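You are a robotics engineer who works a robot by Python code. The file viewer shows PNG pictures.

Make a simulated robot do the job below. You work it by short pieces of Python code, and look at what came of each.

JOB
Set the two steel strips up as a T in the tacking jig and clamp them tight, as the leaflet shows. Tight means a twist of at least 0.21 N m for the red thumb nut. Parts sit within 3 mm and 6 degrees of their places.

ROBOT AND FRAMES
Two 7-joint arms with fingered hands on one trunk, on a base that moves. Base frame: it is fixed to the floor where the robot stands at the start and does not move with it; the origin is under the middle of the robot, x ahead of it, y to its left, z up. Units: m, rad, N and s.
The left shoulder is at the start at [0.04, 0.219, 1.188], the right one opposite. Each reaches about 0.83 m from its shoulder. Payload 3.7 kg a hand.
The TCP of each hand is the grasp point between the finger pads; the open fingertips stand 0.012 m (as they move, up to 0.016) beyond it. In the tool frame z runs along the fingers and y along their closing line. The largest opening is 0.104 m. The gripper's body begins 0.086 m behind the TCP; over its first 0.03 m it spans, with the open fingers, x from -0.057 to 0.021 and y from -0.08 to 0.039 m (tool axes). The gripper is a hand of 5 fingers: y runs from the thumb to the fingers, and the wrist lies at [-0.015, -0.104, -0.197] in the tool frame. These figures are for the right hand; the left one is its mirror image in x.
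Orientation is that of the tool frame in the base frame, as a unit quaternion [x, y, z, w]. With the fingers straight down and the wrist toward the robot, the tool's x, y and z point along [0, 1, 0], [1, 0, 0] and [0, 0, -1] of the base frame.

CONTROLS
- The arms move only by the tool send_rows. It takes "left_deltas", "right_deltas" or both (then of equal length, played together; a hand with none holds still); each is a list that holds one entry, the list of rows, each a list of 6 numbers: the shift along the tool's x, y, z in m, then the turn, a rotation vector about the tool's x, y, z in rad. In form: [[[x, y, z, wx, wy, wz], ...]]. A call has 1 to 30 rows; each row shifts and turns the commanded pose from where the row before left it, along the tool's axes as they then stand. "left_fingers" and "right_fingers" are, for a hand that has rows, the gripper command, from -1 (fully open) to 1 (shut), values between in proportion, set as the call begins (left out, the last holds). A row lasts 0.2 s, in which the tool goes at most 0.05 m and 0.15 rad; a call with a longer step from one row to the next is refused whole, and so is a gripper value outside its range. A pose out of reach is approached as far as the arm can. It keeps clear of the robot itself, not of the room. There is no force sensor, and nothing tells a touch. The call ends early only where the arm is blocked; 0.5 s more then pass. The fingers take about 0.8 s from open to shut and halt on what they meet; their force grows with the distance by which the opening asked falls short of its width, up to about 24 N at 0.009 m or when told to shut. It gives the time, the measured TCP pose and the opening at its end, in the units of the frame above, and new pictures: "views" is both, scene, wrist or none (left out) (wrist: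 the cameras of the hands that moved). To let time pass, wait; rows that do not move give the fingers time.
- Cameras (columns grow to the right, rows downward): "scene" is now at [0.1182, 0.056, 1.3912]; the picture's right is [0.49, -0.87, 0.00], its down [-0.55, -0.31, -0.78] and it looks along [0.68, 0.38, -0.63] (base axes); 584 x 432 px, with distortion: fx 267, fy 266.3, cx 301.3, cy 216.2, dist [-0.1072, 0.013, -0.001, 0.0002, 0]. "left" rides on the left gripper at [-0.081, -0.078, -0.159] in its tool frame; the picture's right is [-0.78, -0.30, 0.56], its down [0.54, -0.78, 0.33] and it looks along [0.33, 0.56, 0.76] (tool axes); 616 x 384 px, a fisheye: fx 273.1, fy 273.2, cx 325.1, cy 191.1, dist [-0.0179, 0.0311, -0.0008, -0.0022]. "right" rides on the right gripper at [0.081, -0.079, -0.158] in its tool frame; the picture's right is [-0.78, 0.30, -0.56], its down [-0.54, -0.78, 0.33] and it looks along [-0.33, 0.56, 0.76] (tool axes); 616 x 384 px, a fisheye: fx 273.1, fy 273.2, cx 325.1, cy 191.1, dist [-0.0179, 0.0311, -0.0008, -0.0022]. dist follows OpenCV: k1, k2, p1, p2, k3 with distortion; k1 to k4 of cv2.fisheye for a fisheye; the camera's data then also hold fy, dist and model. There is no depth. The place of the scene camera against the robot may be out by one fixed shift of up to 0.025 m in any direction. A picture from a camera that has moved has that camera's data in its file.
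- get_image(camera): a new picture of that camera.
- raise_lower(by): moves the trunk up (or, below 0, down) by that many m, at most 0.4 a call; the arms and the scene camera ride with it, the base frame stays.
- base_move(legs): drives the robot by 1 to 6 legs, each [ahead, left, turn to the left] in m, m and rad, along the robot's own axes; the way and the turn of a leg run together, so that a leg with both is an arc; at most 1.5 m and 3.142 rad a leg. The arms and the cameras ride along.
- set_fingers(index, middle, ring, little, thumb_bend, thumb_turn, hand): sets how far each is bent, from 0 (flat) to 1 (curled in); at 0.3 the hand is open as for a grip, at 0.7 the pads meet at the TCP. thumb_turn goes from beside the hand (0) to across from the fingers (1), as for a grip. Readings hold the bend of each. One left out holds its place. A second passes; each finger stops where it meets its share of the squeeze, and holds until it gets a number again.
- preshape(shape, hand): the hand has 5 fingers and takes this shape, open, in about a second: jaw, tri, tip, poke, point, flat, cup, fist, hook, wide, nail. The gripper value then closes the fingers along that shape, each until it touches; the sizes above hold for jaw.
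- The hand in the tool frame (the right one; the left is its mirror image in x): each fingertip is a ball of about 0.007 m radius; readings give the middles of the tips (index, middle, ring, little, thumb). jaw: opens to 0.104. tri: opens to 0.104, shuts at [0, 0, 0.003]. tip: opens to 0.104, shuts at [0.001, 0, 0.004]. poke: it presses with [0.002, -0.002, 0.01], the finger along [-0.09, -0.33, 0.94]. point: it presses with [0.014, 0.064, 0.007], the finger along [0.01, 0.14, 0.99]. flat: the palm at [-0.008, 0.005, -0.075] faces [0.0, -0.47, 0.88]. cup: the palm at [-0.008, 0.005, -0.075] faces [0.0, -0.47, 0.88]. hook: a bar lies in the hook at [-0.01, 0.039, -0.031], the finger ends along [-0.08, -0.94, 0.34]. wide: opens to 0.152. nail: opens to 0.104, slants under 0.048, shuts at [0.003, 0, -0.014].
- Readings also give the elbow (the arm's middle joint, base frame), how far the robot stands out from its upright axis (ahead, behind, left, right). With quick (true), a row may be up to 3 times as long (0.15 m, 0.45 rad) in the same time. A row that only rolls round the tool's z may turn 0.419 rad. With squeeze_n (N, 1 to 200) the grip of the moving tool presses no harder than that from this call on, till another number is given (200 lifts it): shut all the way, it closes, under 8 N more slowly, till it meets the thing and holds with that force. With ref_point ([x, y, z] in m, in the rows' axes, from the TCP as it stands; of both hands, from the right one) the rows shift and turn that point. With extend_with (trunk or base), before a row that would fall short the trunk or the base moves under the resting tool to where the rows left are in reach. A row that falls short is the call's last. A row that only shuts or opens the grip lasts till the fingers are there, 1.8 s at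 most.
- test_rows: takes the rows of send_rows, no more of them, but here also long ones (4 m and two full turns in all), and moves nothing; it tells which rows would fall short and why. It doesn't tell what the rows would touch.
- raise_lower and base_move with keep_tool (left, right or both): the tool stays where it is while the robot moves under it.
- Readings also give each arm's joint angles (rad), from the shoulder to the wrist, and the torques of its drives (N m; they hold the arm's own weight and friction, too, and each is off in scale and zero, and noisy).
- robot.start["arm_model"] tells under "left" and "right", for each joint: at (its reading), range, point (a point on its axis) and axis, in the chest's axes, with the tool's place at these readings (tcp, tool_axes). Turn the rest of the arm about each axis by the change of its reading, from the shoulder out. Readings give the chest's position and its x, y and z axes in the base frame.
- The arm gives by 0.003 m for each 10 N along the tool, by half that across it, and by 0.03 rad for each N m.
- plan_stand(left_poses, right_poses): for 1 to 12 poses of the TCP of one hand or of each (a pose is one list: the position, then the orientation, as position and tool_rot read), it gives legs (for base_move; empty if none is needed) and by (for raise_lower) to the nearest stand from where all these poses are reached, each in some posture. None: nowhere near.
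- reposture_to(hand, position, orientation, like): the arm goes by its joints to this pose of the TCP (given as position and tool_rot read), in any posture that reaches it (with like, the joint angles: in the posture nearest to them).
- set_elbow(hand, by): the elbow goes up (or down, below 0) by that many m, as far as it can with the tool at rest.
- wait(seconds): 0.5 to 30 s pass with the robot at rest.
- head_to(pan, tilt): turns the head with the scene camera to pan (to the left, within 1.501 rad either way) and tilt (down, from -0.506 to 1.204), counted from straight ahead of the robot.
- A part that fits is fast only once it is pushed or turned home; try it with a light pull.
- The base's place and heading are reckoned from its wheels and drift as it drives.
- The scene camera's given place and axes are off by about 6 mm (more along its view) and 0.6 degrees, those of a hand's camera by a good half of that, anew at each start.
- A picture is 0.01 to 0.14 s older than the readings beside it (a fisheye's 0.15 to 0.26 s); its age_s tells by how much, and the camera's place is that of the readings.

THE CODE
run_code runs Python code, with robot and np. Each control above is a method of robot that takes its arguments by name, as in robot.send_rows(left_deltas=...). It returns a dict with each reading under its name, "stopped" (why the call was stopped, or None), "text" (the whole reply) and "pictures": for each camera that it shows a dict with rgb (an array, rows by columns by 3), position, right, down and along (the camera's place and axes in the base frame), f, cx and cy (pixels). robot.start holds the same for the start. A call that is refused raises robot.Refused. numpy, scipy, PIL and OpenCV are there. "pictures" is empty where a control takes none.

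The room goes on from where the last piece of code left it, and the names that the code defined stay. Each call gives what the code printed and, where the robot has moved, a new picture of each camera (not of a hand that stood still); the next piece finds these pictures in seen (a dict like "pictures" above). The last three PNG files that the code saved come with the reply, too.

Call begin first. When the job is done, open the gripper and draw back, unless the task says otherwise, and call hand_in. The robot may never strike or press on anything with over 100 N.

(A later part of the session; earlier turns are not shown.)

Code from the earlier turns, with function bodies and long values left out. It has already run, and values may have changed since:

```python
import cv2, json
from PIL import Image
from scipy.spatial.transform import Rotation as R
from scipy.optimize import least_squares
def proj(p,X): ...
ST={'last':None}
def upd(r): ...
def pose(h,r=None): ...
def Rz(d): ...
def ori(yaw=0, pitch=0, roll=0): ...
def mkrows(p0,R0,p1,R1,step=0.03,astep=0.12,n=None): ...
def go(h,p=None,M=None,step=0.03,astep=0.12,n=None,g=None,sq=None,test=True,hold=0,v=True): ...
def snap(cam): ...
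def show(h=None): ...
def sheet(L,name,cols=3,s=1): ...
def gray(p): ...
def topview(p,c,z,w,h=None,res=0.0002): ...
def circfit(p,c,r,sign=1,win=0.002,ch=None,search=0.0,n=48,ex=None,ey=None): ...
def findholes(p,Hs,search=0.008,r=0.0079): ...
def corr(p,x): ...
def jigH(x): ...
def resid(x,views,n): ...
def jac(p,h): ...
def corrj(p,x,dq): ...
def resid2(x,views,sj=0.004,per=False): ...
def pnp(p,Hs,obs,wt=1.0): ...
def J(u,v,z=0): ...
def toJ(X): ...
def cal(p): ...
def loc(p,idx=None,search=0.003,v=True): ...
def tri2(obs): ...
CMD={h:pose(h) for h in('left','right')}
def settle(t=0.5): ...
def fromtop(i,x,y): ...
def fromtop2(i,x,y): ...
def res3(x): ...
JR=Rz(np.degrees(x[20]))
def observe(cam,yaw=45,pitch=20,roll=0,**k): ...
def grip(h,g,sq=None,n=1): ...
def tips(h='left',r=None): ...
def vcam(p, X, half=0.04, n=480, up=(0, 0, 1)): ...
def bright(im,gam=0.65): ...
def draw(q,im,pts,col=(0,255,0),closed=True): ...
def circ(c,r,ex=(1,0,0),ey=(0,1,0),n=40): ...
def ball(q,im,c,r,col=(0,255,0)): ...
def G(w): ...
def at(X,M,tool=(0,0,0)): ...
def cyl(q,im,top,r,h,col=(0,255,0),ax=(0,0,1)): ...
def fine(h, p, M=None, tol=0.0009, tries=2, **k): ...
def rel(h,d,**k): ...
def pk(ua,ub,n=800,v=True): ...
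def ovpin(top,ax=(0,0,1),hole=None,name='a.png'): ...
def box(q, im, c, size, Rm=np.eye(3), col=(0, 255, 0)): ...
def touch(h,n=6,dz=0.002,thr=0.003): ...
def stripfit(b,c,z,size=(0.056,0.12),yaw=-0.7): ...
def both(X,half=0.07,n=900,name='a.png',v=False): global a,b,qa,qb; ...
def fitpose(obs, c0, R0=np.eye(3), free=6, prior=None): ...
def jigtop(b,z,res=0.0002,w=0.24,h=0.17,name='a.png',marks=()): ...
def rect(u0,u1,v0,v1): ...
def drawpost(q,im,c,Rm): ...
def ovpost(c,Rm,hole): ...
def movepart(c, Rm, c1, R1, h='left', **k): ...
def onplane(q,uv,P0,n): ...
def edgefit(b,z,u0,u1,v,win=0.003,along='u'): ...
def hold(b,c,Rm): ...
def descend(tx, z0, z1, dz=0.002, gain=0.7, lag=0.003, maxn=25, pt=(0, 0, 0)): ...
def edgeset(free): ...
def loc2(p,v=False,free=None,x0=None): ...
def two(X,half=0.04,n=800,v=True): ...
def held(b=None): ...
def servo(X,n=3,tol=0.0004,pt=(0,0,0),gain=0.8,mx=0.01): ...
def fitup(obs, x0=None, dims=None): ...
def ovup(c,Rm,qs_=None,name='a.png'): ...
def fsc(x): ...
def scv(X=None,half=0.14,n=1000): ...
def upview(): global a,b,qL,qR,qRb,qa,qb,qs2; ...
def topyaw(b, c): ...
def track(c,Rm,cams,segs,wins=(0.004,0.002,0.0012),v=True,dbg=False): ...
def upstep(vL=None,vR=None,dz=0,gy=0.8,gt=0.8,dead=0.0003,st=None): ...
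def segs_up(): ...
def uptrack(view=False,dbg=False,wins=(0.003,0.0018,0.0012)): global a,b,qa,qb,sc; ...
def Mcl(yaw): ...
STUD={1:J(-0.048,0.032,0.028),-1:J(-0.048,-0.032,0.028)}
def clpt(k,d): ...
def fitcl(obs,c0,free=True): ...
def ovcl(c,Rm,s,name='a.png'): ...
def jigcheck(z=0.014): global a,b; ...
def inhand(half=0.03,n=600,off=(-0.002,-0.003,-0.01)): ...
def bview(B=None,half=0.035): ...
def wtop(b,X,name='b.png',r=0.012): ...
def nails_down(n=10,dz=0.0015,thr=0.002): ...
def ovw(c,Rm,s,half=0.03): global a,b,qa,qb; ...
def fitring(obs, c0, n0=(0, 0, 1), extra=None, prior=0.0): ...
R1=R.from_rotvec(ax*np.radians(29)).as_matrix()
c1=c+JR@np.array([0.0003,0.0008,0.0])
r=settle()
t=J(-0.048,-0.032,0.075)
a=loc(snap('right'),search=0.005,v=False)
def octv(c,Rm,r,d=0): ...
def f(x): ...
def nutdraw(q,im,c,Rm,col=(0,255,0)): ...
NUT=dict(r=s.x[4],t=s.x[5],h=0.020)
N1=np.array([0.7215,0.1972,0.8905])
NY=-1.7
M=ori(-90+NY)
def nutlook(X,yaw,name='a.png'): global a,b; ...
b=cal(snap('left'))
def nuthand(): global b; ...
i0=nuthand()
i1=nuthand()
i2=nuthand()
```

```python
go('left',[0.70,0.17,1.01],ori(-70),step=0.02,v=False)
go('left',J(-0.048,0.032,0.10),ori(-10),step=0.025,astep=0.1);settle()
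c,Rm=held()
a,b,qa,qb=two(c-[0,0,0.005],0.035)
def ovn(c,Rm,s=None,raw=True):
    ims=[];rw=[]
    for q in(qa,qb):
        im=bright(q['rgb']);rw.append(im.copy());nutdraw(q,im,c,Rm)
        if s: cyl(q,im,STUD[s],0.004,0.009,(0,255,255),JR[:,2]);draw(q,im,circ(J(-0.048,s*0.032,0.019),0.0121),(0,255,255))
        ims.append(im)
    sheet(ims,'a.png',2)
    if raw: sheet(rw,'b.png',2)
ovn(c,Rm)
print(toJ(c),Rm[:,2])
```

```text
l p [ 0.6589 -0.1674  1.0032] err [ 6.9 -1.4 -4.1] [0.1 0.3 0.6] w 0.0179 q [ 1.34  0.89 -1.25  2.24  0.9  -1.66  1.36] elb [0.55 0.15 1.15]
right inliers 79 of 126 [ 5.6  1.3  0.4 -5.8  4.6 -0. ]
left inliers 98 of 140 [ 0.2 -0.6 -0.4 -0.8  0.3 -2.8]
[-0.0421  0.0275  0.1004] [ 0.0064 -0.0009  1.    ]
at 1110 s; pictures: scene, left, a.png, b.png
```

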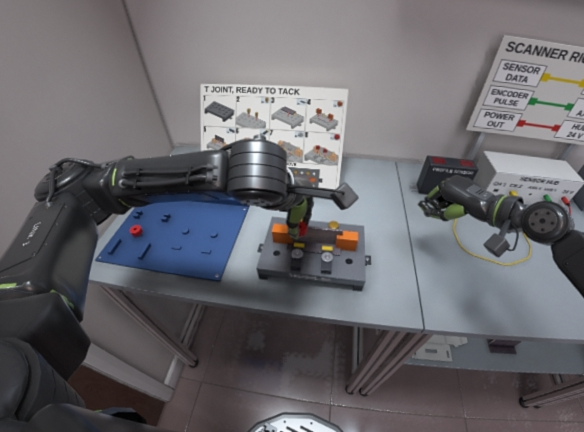

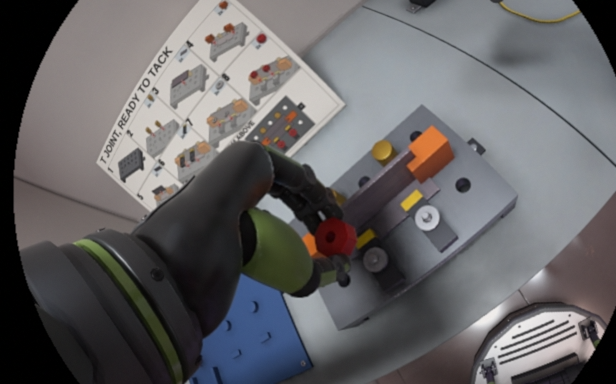

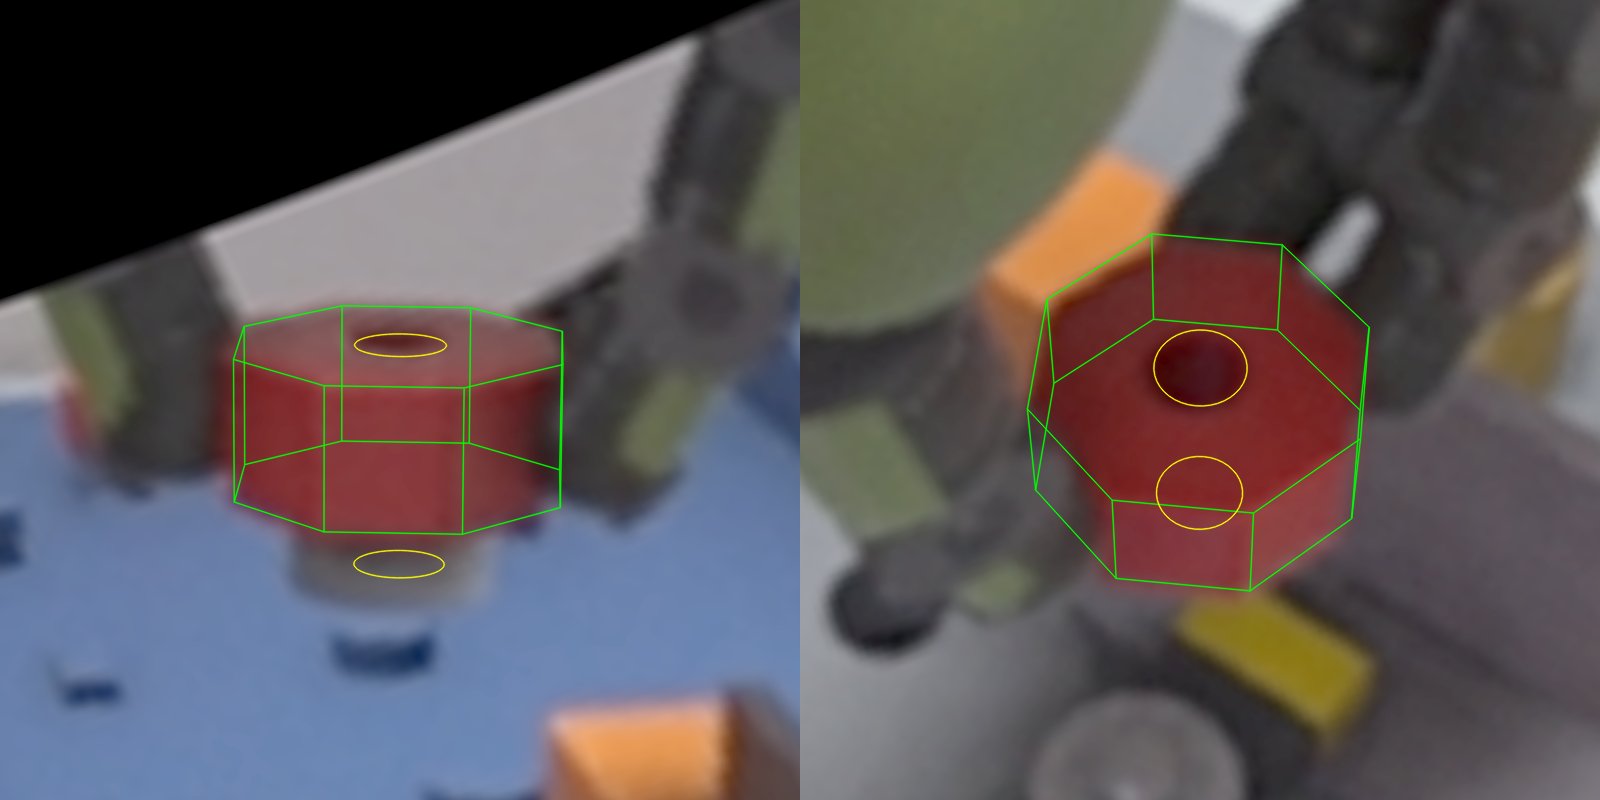

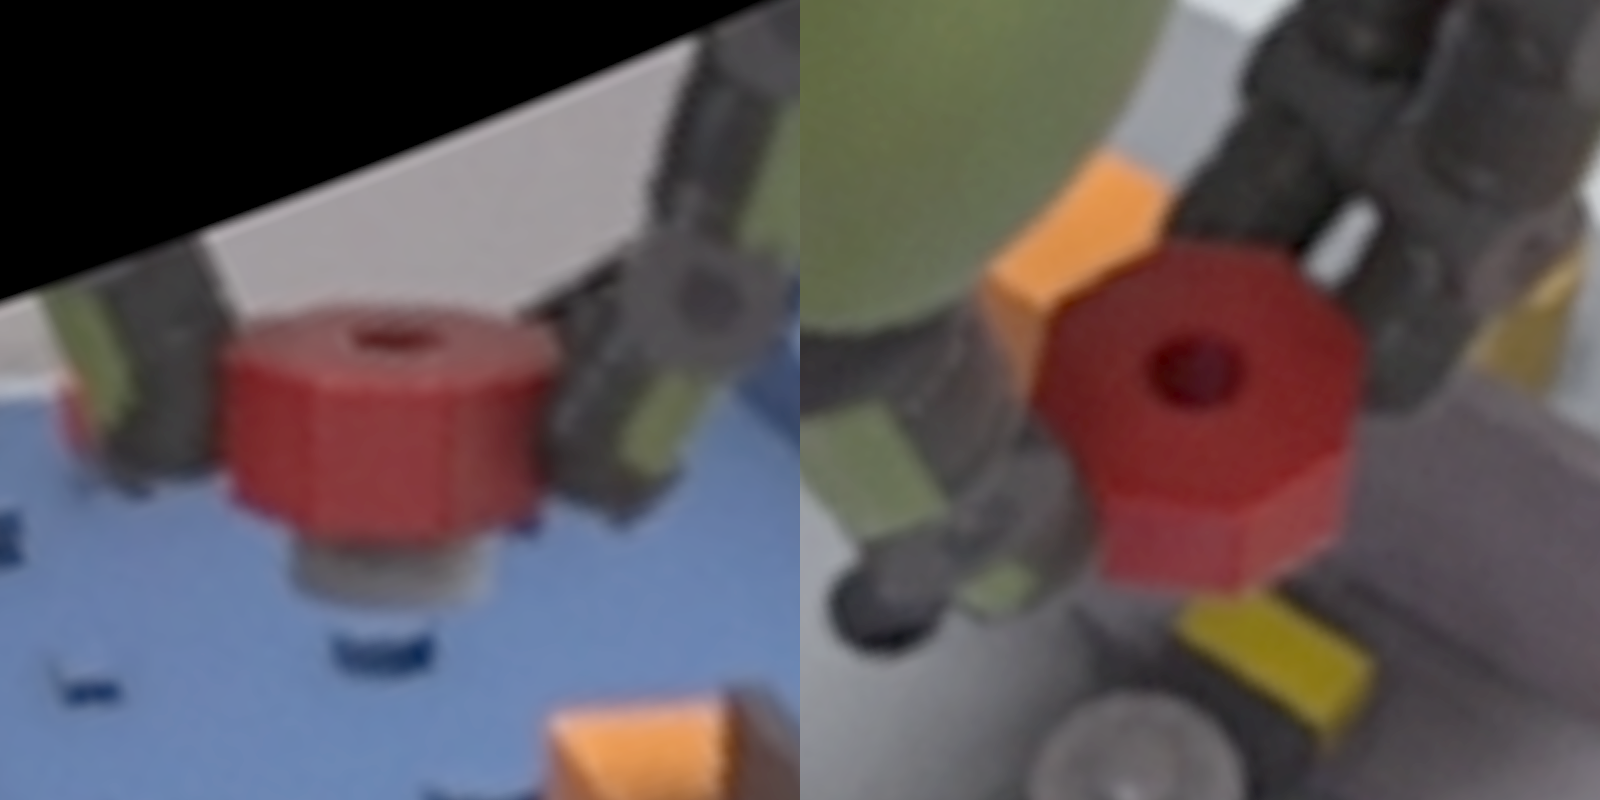

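```python
def fitnut(obs,c0,R0,free=False):
    # obs: (cam,uv,kind) kind: 'T' top vertex,'B' bottom vertex,'H' hole centre
    def mk(x): return c0+x[:3],R.from_rotvec(x[3:6]).as_matrix()@R0,(x[6] if free else NUT['r']),(x[7] if free else NUT['t'])
    def f(x):
        c,Rm,r,t=mk(x);o=[]
        for q,uv,k in obs:
            P=proj(q,c[None] if k=='H' else octv(c,Rm,r,0 if k=='T' else t));D=P-np.array(uv);o+=list(D[np.hypot(*D.T).argmin()])
        return np.r_[o,x[3:5]*30]
    x0=np.r_[np.zeros(6),[NUT['r'],NUT['t']] if free else []]
    s=least_squares(f,x0,x_scale=[1e-3]*3+[.05]*3+([1e-3]*2 if free else []),loss='soft_l1',f_scale=3);c,Rm,r,t=mk(s.x)
    print('J',np.round(toJ(c)*1000,1),'n',np.round(Rm[:,2],3),r,t,np.round(s.fun[:-2]))
    return c,Rm,r,t
obs=[(qa,(393,338),'H')]+[(qa,u,'T') for u in[(224,356),(315,383),(452,385)]]+[(qa,u,'B') for u in[(315,535),(448,538),(227,503)]]
obs+=[(qb,(396,368),'H')]+[(qb,(u[0]-800,u[1]),'T') for u in[(1298,256),(1368,340),(1350,448),(1240,514)]]+[(qb,(u[0]-800,u[1]),'B') for u in[(1240,593),(1105,578),(1342,528)]]
c1,R1,r,t=fitnut(obs,c,Rm,True)
NUT.update(r=r,t=t,h=0.021)
_nd=nutdraw
def nutdraw(q,im,c,Rm,col=(0,255,0)):
    T=octv(c,Rm,NUT['r']);B=octv(c,Rm,NUT['r'],NUT['t']);draw(q,im,T,col);draw(q,im,B,col)
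    for t_,b_ in zip(T,B): draw(q,im,np.array([t_,b_]),col,False)
    draw(q,im,circ(c,0.004,Rm[:,0],Rm[:,1]),(255,255,0))
    for rr in(0.004,0.009): draw(q,im,circ(c-Rm[:,2]*NUT['h'],rr,Rm[:,0],Rm[:,1]),(255,255,0))
ovn(c1,R1,raw=False)
```

```text
Traceback (most recent call last):
  File "code198", line 15, in <module>
    c1,R1,r,t=fitnut(obs,c,Rm,True)
              ~~~~~~^^^^^^^^^^^^^^^
  File "code198", line 10, in fitnut
    s=least_squares(f,x0,x_scale=[1e-3]*3+[.05]*3+([1e-3]*2 if free else []),loss='soft_l1',f_scale=3);c,Rm,r,t=mk(s.x)
  File "code198", line 7, in f
    P=proj(q,c[None] if k=='H' else octv(c,Rm,r,0 if k=='T' else t));D=P-np.array(uv);o+=list(D[np.hypot(*D.T).argmin()])
                                                                                         ~~~~^^^^^^^^^^^^^^^^^^^^^^^^^^^^
TypeError: 'numpy.float64' object is not iterable
at 1110 s; pictures: none, as the robot has not moved
```

```python
def fitnut(obs,c0,R0,free=False):
    def mk(x): return c0+x[:3],R.from_rotvec(x[3:6]).as_matrix()@R0,(x[6] if free else NUT['r']),(x[7] if free else NUT['t'])
    def f(x):
        c,Rm,r,t=mk(x);o=[]
        for q,uv,k in obs:
            P=np.atleast_2d(proj(q,c if k=='H' else octv(c,Rm,r,0 if k=='T' else t)));D=P-np.array(uv);o+=list(D[np.hypot(*D.T).argmin()])
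        return np.r_[o,x[3:5]*30]
    x0=np.r_[np.zeros(6),[NUT['r'],NUT['t']] if free else []]
    s=least_squares(f,x0,x_scale=[1e-3]*3+[.05]*3+([1e-3]*2 if free else []),loss='soft_l1',f_scale=3);c,Rm,r,t=mk(s.x)
    print('J',np.round(toJ(c)*1000,1),'n',np.round(Rm[:,2],3),r,t,np.round(s.fun[:-2]))
    return c,Rm,r,t
c1,R1,r,t=fitnut(obs,c,Rm,True)
NUT.update(r=r,t=t,h=0.021)
def nutdraw(q,im,c,Rm,col=(0,255,0)):
    T=octv(c,Rm,NUT['r']);B=octv(c,Rm,NUT['r'],NUT['t']);draw(q,im,T,col);draw(q,im,B,col)
    for t_,b_ in zip(T,B): draw(q,im,np.array([t_,b_]),col,False)
    draw(q,im,circ(c,0.004,Rm[:,0],Rm[:,1]),(255,255,0))
    for rr in(0.004,0.009): draw(q,im,circ(c-Rm[:,2]*NUT['h'],rr,Rm[:,0],Rm[:,1]),(255,255,0))
ovn(c1,R1,raw=False)
```

```text
J [-42.5  27.4 100.7] n [-0.001 -0.01   1.   ] 0.015045719351964103 0.013307845151299739 [  2.   4.   4.  -1.  -4.  -1.  -3.   1.  -3.  -1.  -0.   0.   3.  -0.   2.   1. -11.  -5.  -1.  -4.   2.  -1.   1.   2.  -2.   3.   2.  -1.   0.
   1.]
at 1110 s; pictures: a.png
```

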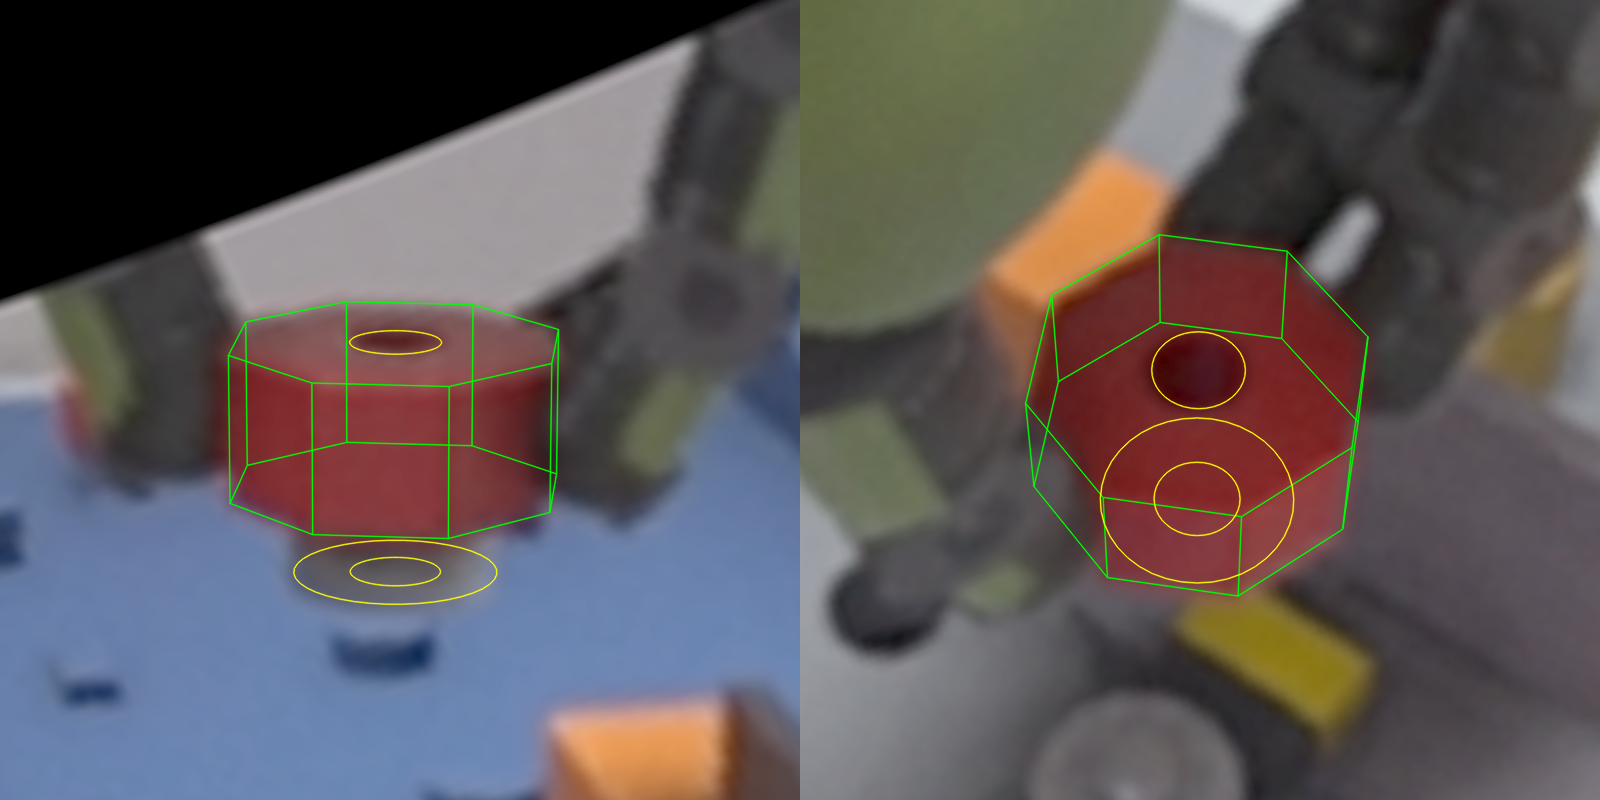

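```python
hold(b,c1,R1)
p,M=pose('left');print('nut in tool',np.round(M.T@(c1-p)*1000,1))
go('left',J(-0.048-0.006,0.032+0.004,0.076),ori(10),v=False);settle()
P0=CMD['left'][0].copy()
CAL=[]
for y in [10,-10,-30,-50,-70,-90,-110,-130,-145]:
    if not go('left',P0,ori(y),astep=0.1,v=False): break
    settle();c,Rm=held();p,M=pose('left')
    CAL.append(np.r_[y,toJ(c)*1000,(toJ(p))*1000,Rm[:2,2]])
    print(y,np.round(toJ(c)*1000,1),np.round(toJ(p)*1000,1),np.round(Rm[:2,2],3),np.round(ST['last']['left_joint angles'],2),np.round(ST['last']['left_joint torques'],2))
print(toJ(P0))
```

```text
nut in tool [-3.6 -0.7 -4.7]
10 [-49.1  30.9  76.3] [-48.8  35.9  70.8] [ 0.002 -0.004] [ 1.32  0.79 -1.33  2.23  0.82 -1.88  1.74] [12.73  0.99  5.41  1.01 -0.95 -0.12  0.06]
-10 [-50.   32.2  77.5] [-49.6  35.2  72.5] [-0.003 -0.006] [ 1.31  0.93 -1.31  2.28  0.84 -1.61  1.4 ] [12.05  1.63  5.5   1.03 -0.97  0.15  0.07]
-30 [-50.6  32.8  77.1] [-49.4  34.9  72. ] [-0.005 -0.004] [ 1.29  1.04 -1.29  2.26  0.94 -1.33  1.01] [11.03  2.15  5.68  1.02 -0.8   0.42  0.09]
-50 [-51.   34.3  77.5] [-49.6  35.3  72.4] [-0.003  0.001] [ 1.33  1.12 -1.31  2.18  1.19 -1.09  0.55] [10.97  1.3   6.09  0.95 -0.53  0.68  0.05]
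-70 [-50.7  35.4  77. ] [-48.1  35.2  71.6] [-0.007  0.003] [ 1.32  1.12 -1.29  2.06  1.49 -1.02  0.01] [11.77  1.94  6.14  0.84 -0.21  0.78  0.08]
-90 [-50.8  36.1  76.9] [-48.6  35.1  71.3] [-0.006  0.004] [ 1.29  1.06 -1.26  1.91  1.76 -1.1  -0.5 ] [12.61  2.    6.46  1.15  0.19  0.7   0.09]
-110 [-49.7  36.5  76.8] [-48.1  35.   71.3] [-0.005  0.009] [ 1.28  0.97 -1.22  1.75  1.93 -1.29 -0.91] [13.84  2.21  6.48  1.1   0.42  0.47  0.08]
-130 [-48.5  37.2  77.6] [-48.8  37.   72.2] [-0.007  0.013] [ 1.33  0.86 -1.25  1.61  2.03 -1.5  -1.24] [14.47  1.28  6.17  1.1   0.55  0.28  0.08]
-145 [-48.   37.   76.6] [-48.1  35.3  72. ] [-0.     0.009] [ 1.34  0.77 -1.25  1.51  2.05 -1.66 -1.45] [15.43  1.25  6.06  1.29  0.61  0.12  0.06]
[-0.054  0.036  0.076]
at 1127 s; pictures: scene, left
```

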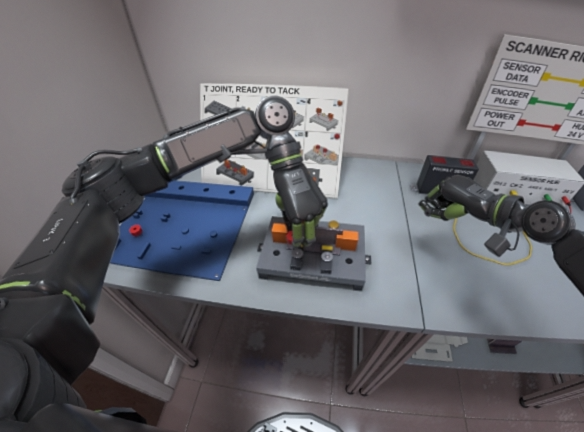

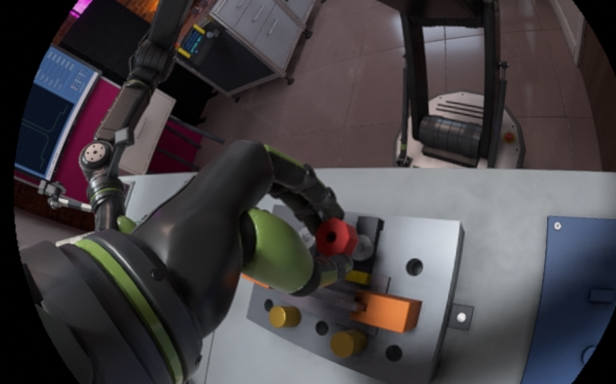

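```python
CAL=np.array(CAL)
def basis(y): t=np.radians(y);return np.array([1,np.cos(t),np.sin(t)])
A=np.array([basis(y) for y in CAL[:,0]]);FF=np.linalg.lstsq(A,CAL[:,1:4]/1000-toJ(P0),rcond=None)[0]
print(np.round(FF*1000,2),np.round((A@FF+toJ(P0))*1000-CAL[:,1:4],1))
TR=np.zeros(3)
def ncmd(s,z,y): # commanded TCP that puts the nut top at height z on stud s
    X=np.array([-0.048,s*0.032,z])-basis(y)@FF+TR;return J(*X)
go('left',ncmd(1,0.078,10),ori(10),astep=0.14,v=False)
go('left',ncmd(1,0.060,10),ori(10),step=0.006,v=False);settle()
servo((-0.048,0.032,0.053),n=4,mx=0.006)
c,Rm=held()
a,b,qa,qb=two(STUD[1]+[0,0,0.012],0.04)
ovn(c,Rm,1);print(Rm[:,2],np.round((CMD['left'][0]-ncmd(1,0.053,10))*1000,1))
```

```text
[[ 6.19 -2.27  0.68]
 [-1.76 -2.22  0.21]
 [ 2.65 -2.44 -0.51]] [[ 0.   0.2  0.5]
 [-0.  -0.3 -0.6]
 [-0.1  0.2 -0. ]
 [ 0.1 -0.2 -0.3]
 [-0.3 -0.1  0.2]
 [ 0.4  0.1  0.3]
 [-0.   0.3  0.3]
 [-0.2 -0.2 -0.7]
 [ 0.1 -0.1  0.2]]
servo [-48.1  32.2  53.8]
right inliers 83 of 138 [ 5.6  1.6  0.6 -5.9  4.4  1.7]
left inliers 89 of 121 [-0.7 -0.7 -1.3 -0.1 -0.7 -1.3]
[-0.0033 -0.0058  1.    ] [ 0.2 -0.7 -1.1]
at 1137 s; pictures: scene, left, a.png, b.png
```

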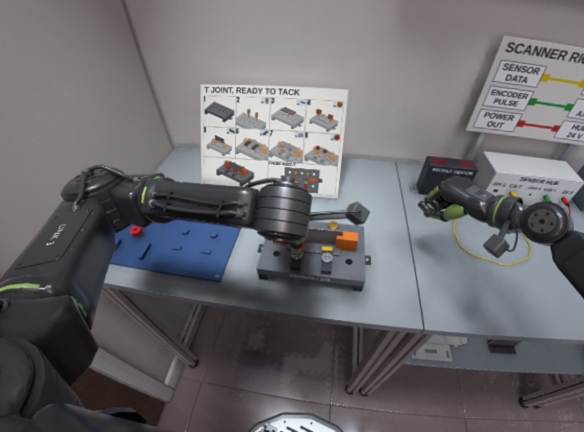

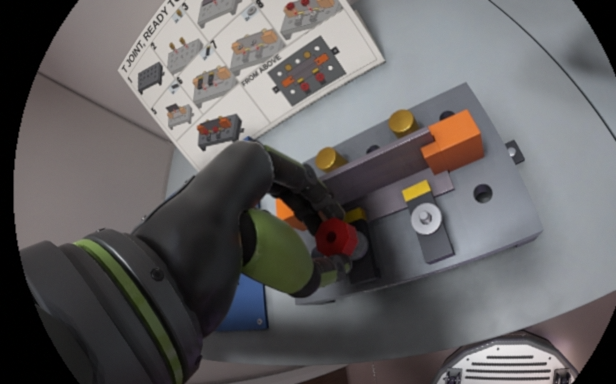

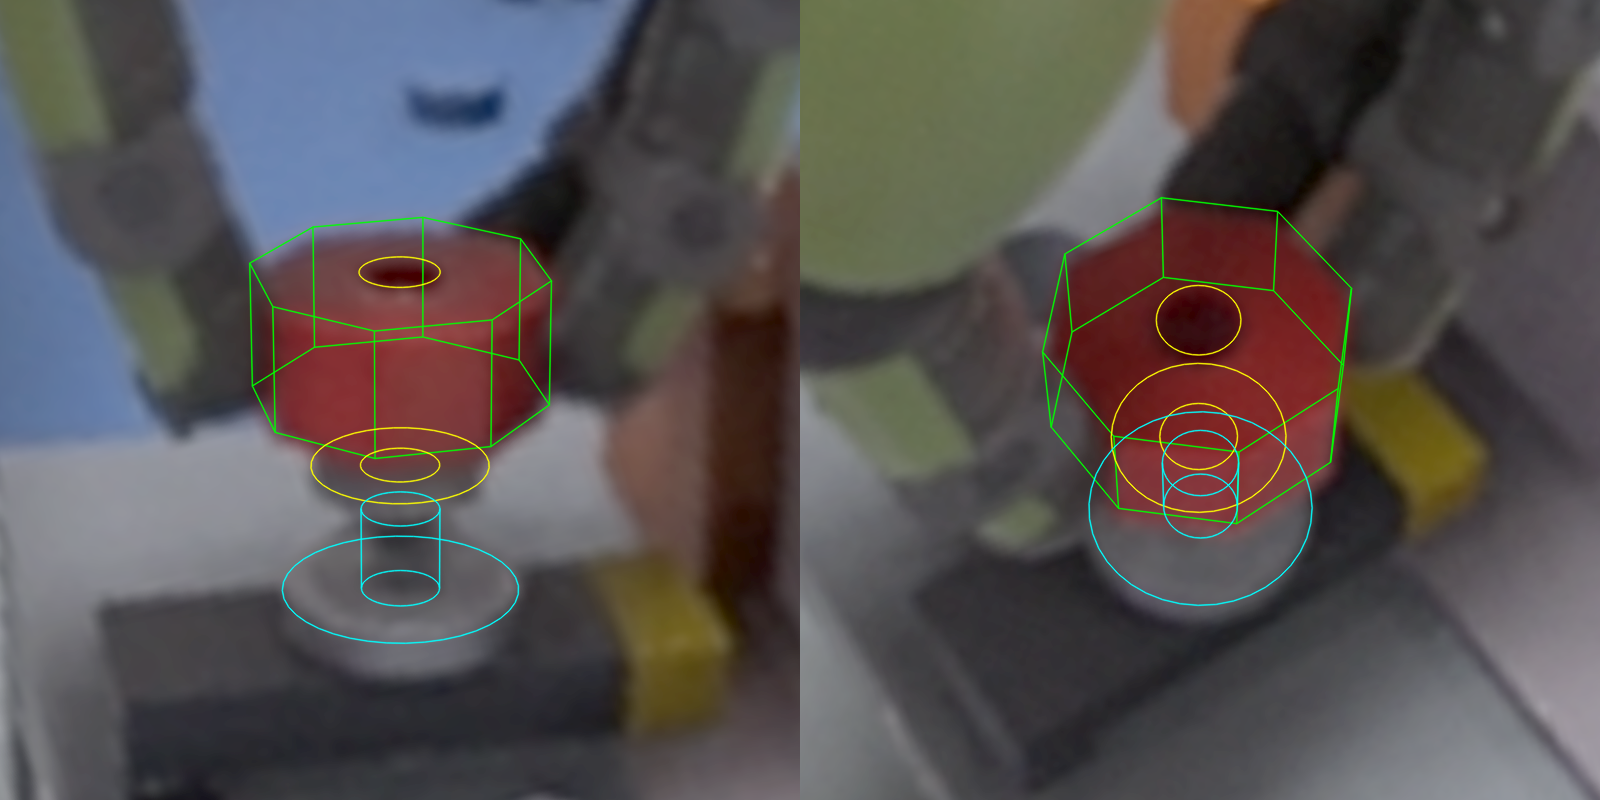

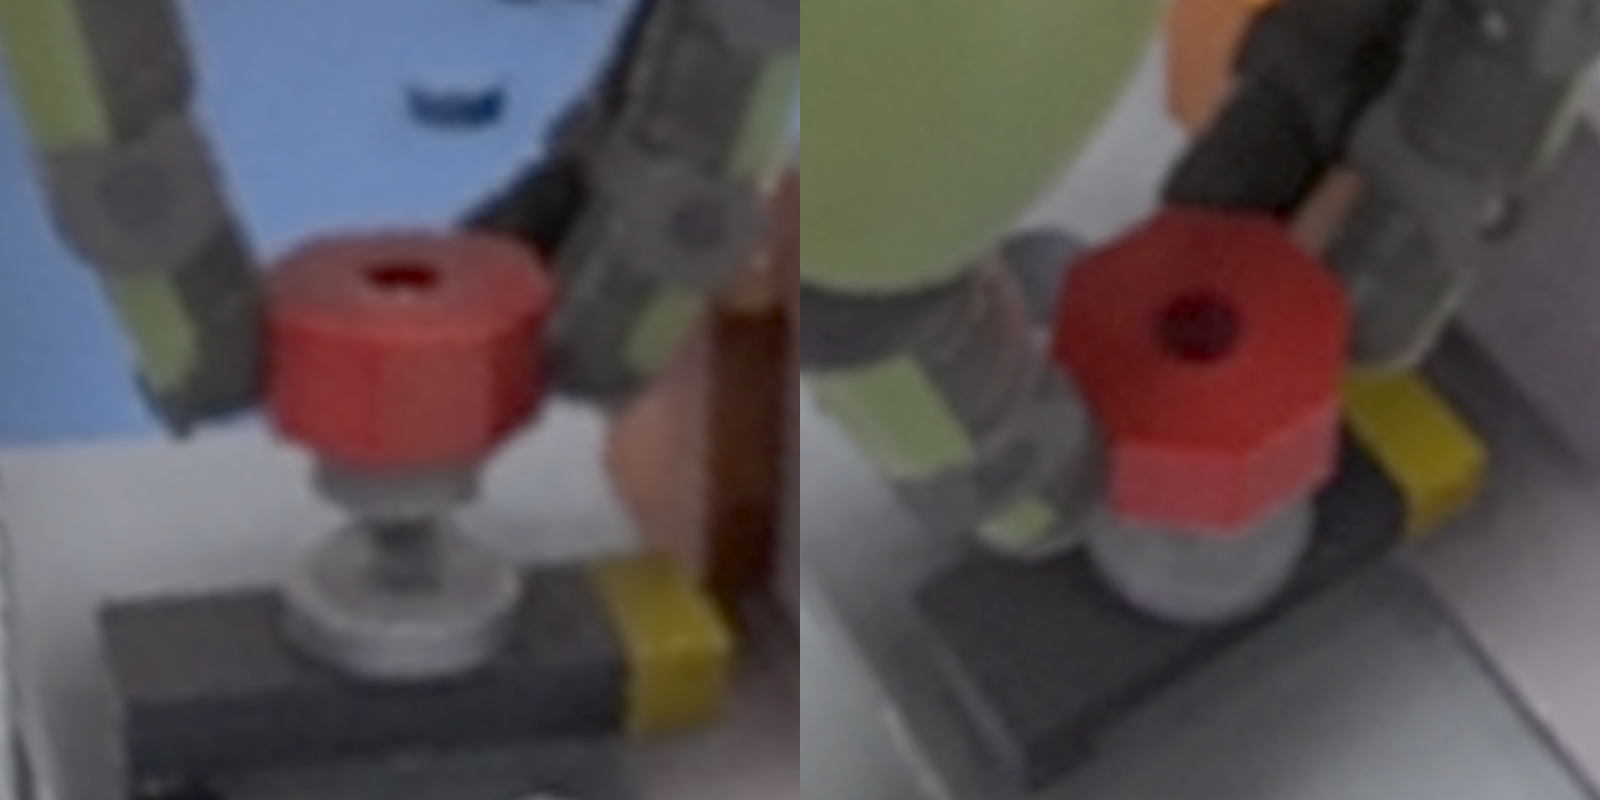

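```python
L=lambda us,k:[(qb,(u[0]-800,u[1]),k) for u in us]
Rr=lambda us,k:[(qa,u,k) for u in us]
obs=Rr([(402,275)],'H')+Rr([(378,335),(492,325),(273,312)],'T')+Rr([(377,465),(492,450),(275,438)],'B')+L([(1197,326)],'H')+L([(1240,455),(1113,440),(1350,290),(1278,220),(1165,207),(1068,262)],'T')+L([(1235,533),(1115,518),(1332,470)],'B')
c1,R1,_,_=fitnut(obs,c,Rm)
ovn(c1,R1,1,raw=False);print(np.round(toJ(c1-R1[:,2]*0.021)*1000,1))
```

```text
J [-48.   32.1  52.9] n [0.006 0.023 1.   ] 0.015045719351964103 0.013307845151299739 [-2.  5. -4. -0.  0. -0. -0. -0. -3. -1. -1.  3. -0.  1.  2. -0. -0. -0.  2. -0.  2.  4.  0. -1. -3. -1. -2. -0.  4. -3.  6. -3.  0. -1.]
[-48.1  31.6  31.9]
at 1137 s; pictures: a.png
```

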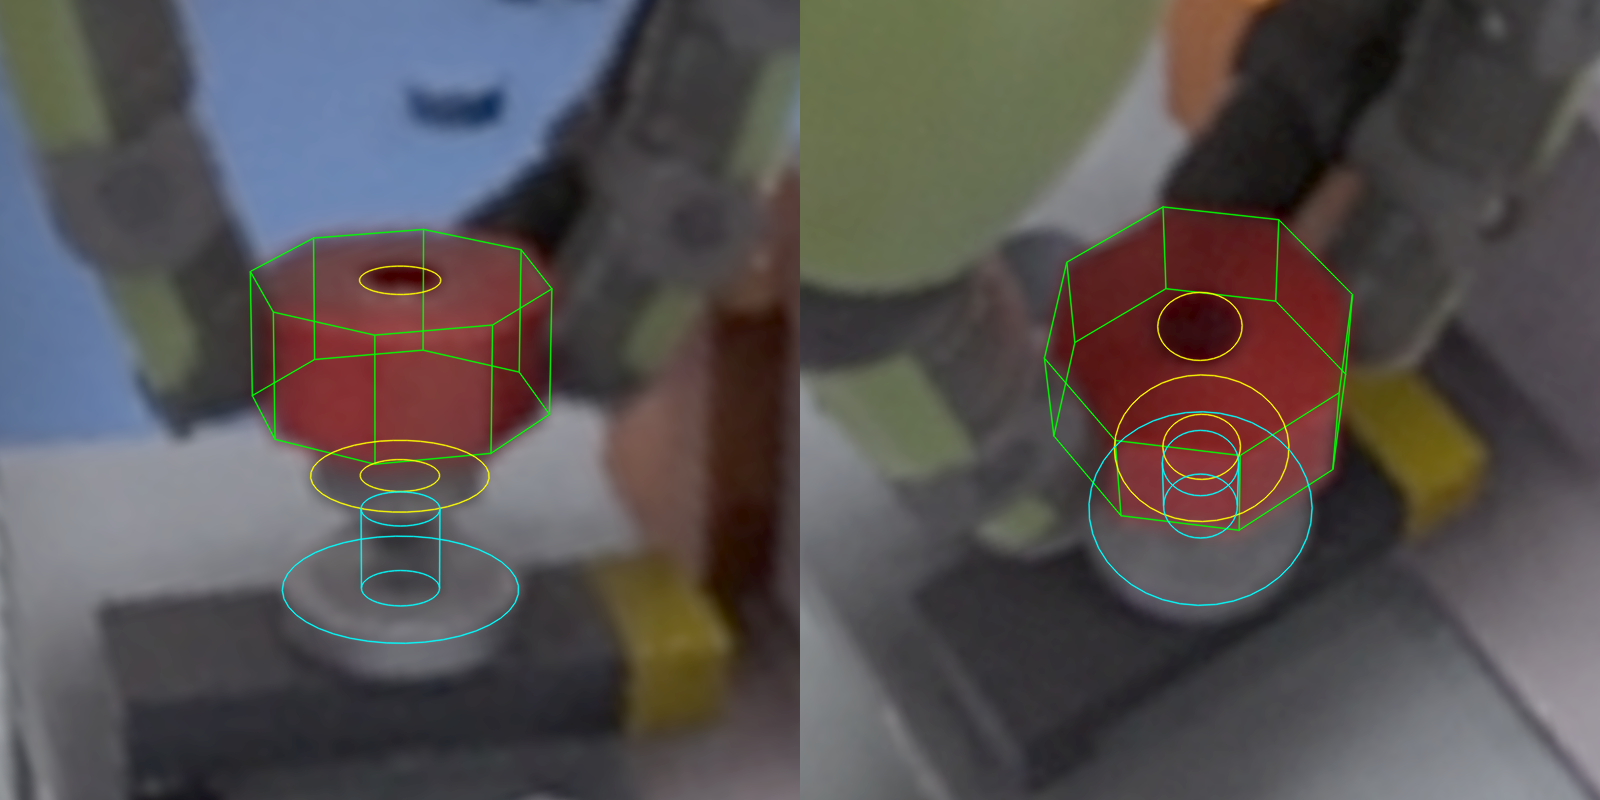

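```python
hold(b,c1,R1)
ok=descend((-0.0478,0.032),0.029,0.020,dz=0.001,lag=0.0022,pt=(0,0,-0.021))
c,Rm=held()
a,b,qa,qb=two(STUD[1]+[0,0,0.008],0.04)
ovn(c,Rm,1);print(ok,ST['last']['left_joint torques'],ST['last']['left_grip_width'])
```

```text
[-48.1  31.6  31.9] lag 0.0 yaw 92.4
[-48.   31.3  30.5] lag -0.4 yaw 92.4
[-48.1  32.   29.4] lag -1.0 yaw 92.4
[-47.9  31.7  28.3] lag -1.1 yaw 92.4
[-47.1  32.6  27.2] lag -1.2 yaw 92.4
[-47.6  32.3  27. ] lag -0.4 yaw 92.4
[-47.4  32.2  25.6] lag -0.8 yaw 92.4
[-47.1  32.1  25.1] lag -0.3 yaw 92.4
[-47.4  32.1  25.1] lag 0.7 yaw 92.5
[-47.1  32.1  25.1] lag 1.7 yaw 92.4
[-47.   32.   24.6] lag 2.2 yaw 92.5
[-47.1  31.9  24.2] lag 2.8 yaw 92.5
held up
right inliers 69 of 124 [ 5.2  1.5  0.8 -5.4  4.8  0.8]
left inliers 86 of 117 [ 0.7 -0.7 -0.5  0.8  0.3 -0.8]
False [9.11, 0.15, 3.01, 1.48, 0.14, 0.51, 0.04] 0.0192
at 1148 s; pictures: scene, left, a.png, b.png
```

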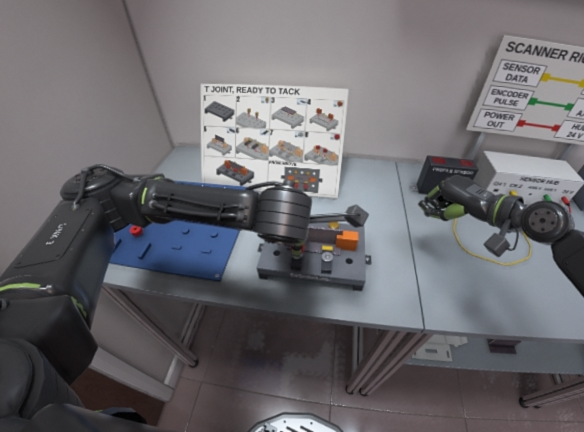

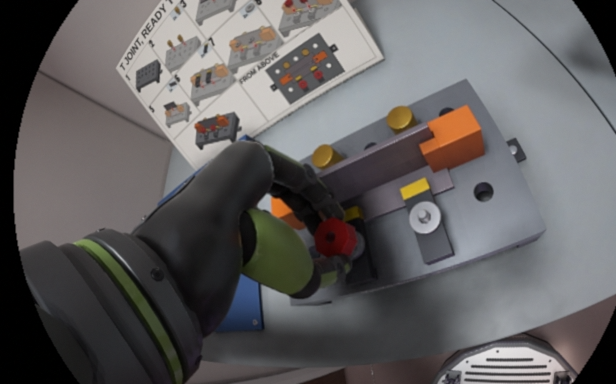

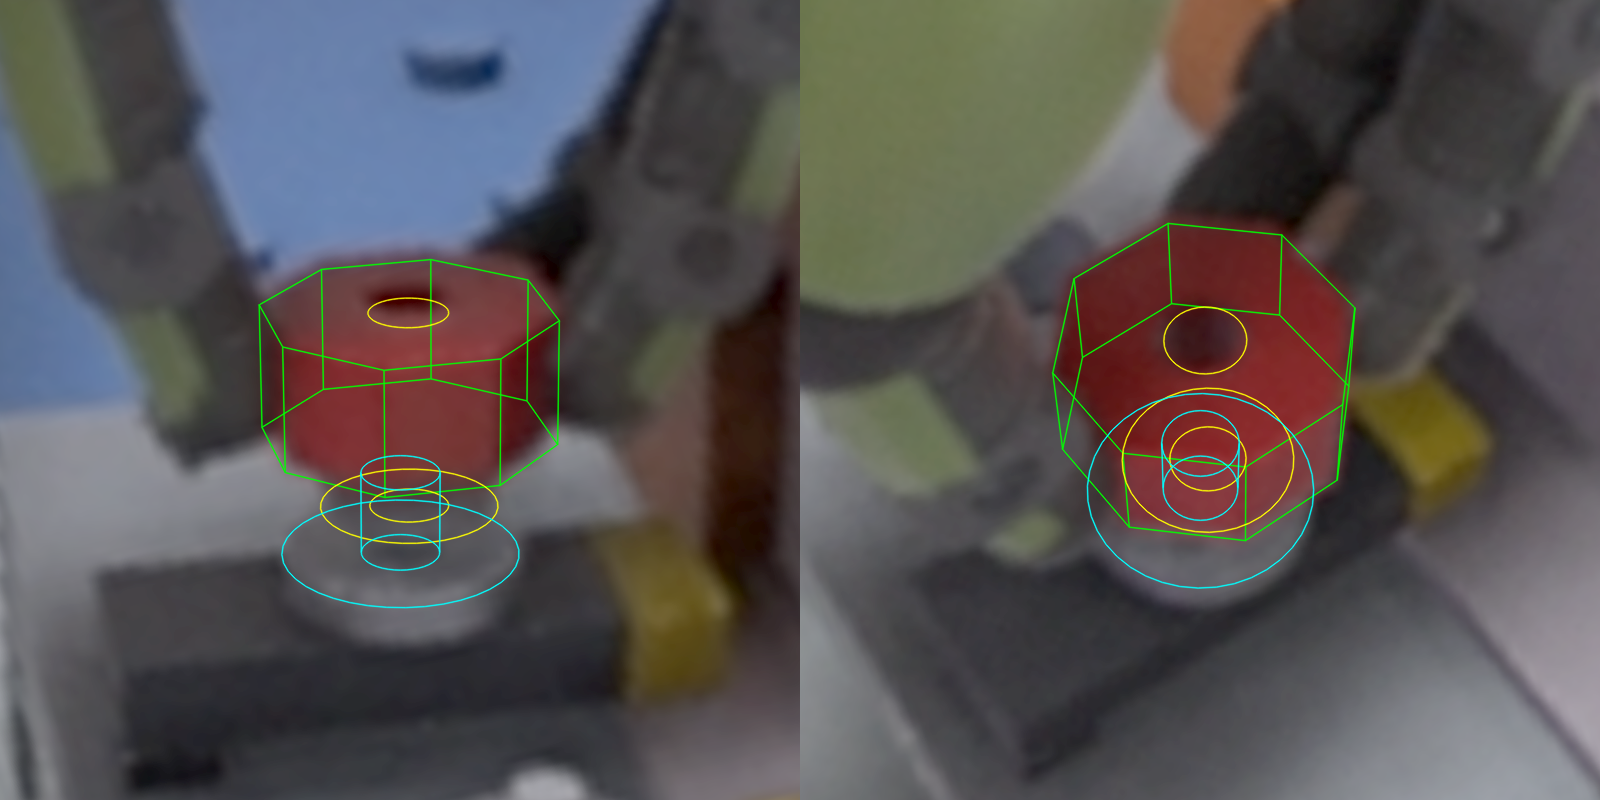

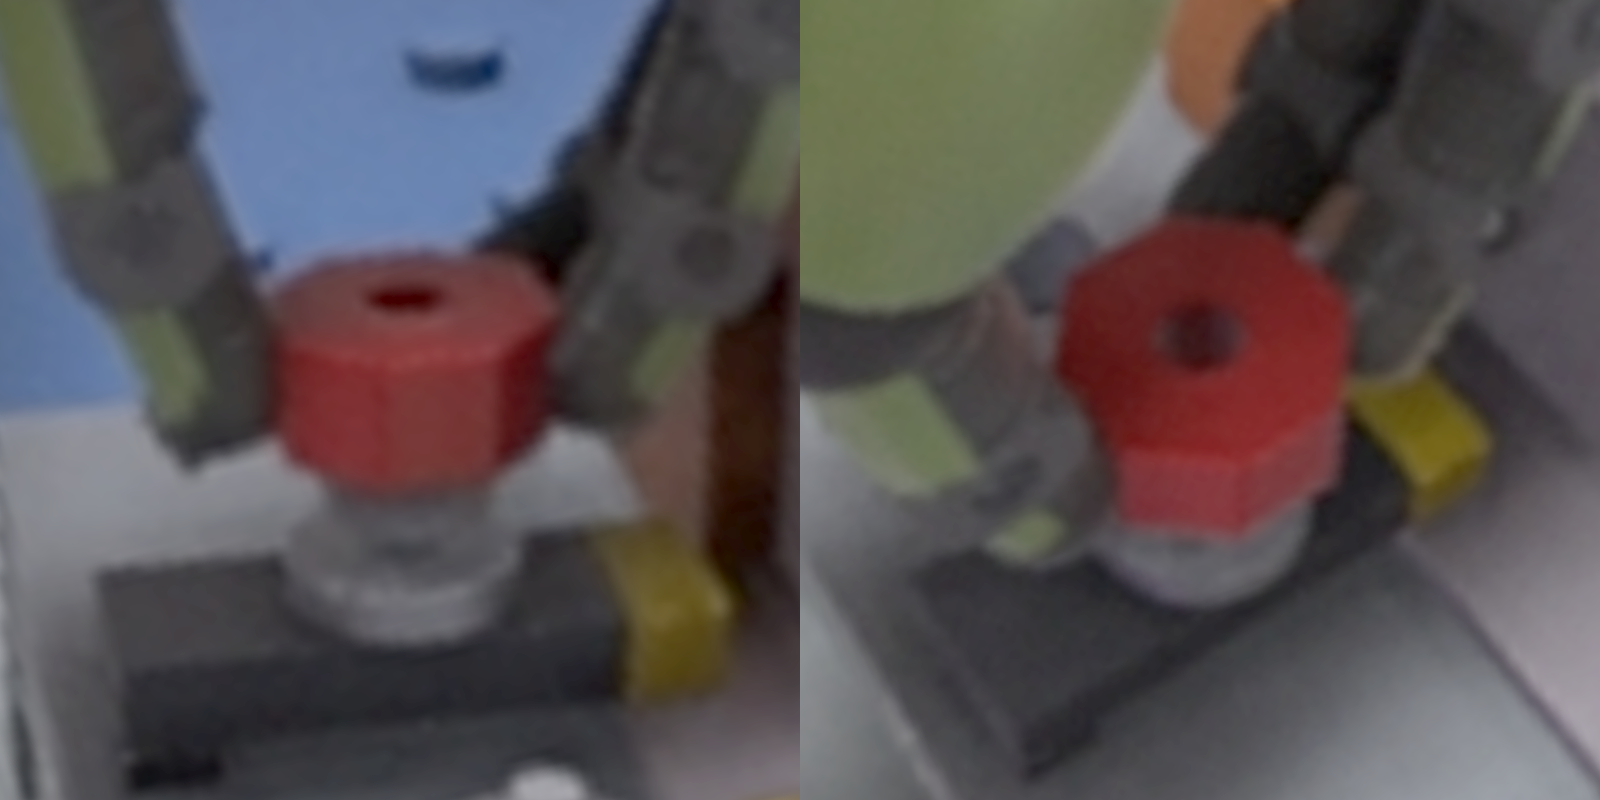

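```python
def path(h,poses,g=None,sq=None,step=0.03,astep=0.14):
    p0,M0=CMD[h];rows=[]
    for p,M in poses: rows+=mkrows(p0,M0,np.array(p),M,step,astep,None);p0,M0=np.array(p),M
    for i in range(0,len(rows),30):
        kw={h+'_deltas':[rows[i:i+30]]}
        if g is not None: kw[h+'_fingers']=float(g)
        if sq is not None: kw['squeeze_n']=sq
        r=upd(robot.send_rows(**kw))
        if r['stopped'] or 'out of reach' in r['text']:
            print('STOP',r['stopped'],r['text'][:300]);CMD[h]=pose(h);return False
    CMD[h]=(p0,M0);return True
def turn(s,y0,y1,z0,z1,dy=7.5,**k):
    n=max(1,int(np.ceil(abs(y1-y0)/dy-1e-6)))
    return path('left',[(ncmd(s,z0+(z1-z0)*i/n,y0+(y1-y0)*i/n),ori(y0+(y1-y0)*i/n)) for i in range(1,n+1)],**k)
d=toJ(CMD['left'][0])-toJ(ncmd(1,0,10));print(d)
TR[:2]+=d[:2]-[0.0007,0];ZC=d[2]+0.0005;print(TR,ZC)
ims=[]
y=10
for y1 in(-20,-50,-80,-110,-140):
    turn(1,y,y1,ZC,ZC,dy=5);y=y1;settle()
    c,Rm=held();print(y,np.round(toJ(c)*1000,1),ST['last']['left_joint torques'],ST['last']['left_grip_width'])
    a,b,qa,qb=two(STUD[1]+[0,0,0.008],0.035,400,False)
    i1=bright(qa['rgb']);i2=bright(qb['rgb']);nutdraw(qb,i2,c,Rm);ims.append((i1,i2))
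sheet([i[0] for i in ims]+[i[1] for i in ims],'a.png',5)
```

```text
[ 0.0002 -0.0002  0.0414]
[-0.0005 -0.0002  0.    ] 0.041932005218867356
-20 [-47.2  32.2  45.2] [8.0, 1.11, 3.16, 2.28, 0.28, 0.29, 0.04] 0.0195
-50 [-47.6  31.5  45.2] [8.1, 1.27, 3.67, 2.23, 0.29, 0.3, 0.07] 0.0195
-80 [-47.8  31.3  44.7] [9.19, 1.6, 4.07, 2.1, 0.41, -0.18, 0.06] 0.0195
-110 [-47.6  30.7  44.2] [11.16, 1.81, 4.56, 1.39, 0.28, -0.43, 0.1] 0.0195
-140 [-49.   30.6  44.6] [12.39, 0.77, 4.36, 1.62, 0.47, -0.27, 0.06] 0.0188
at 1158 s; pictures: scene, left, a.png
```

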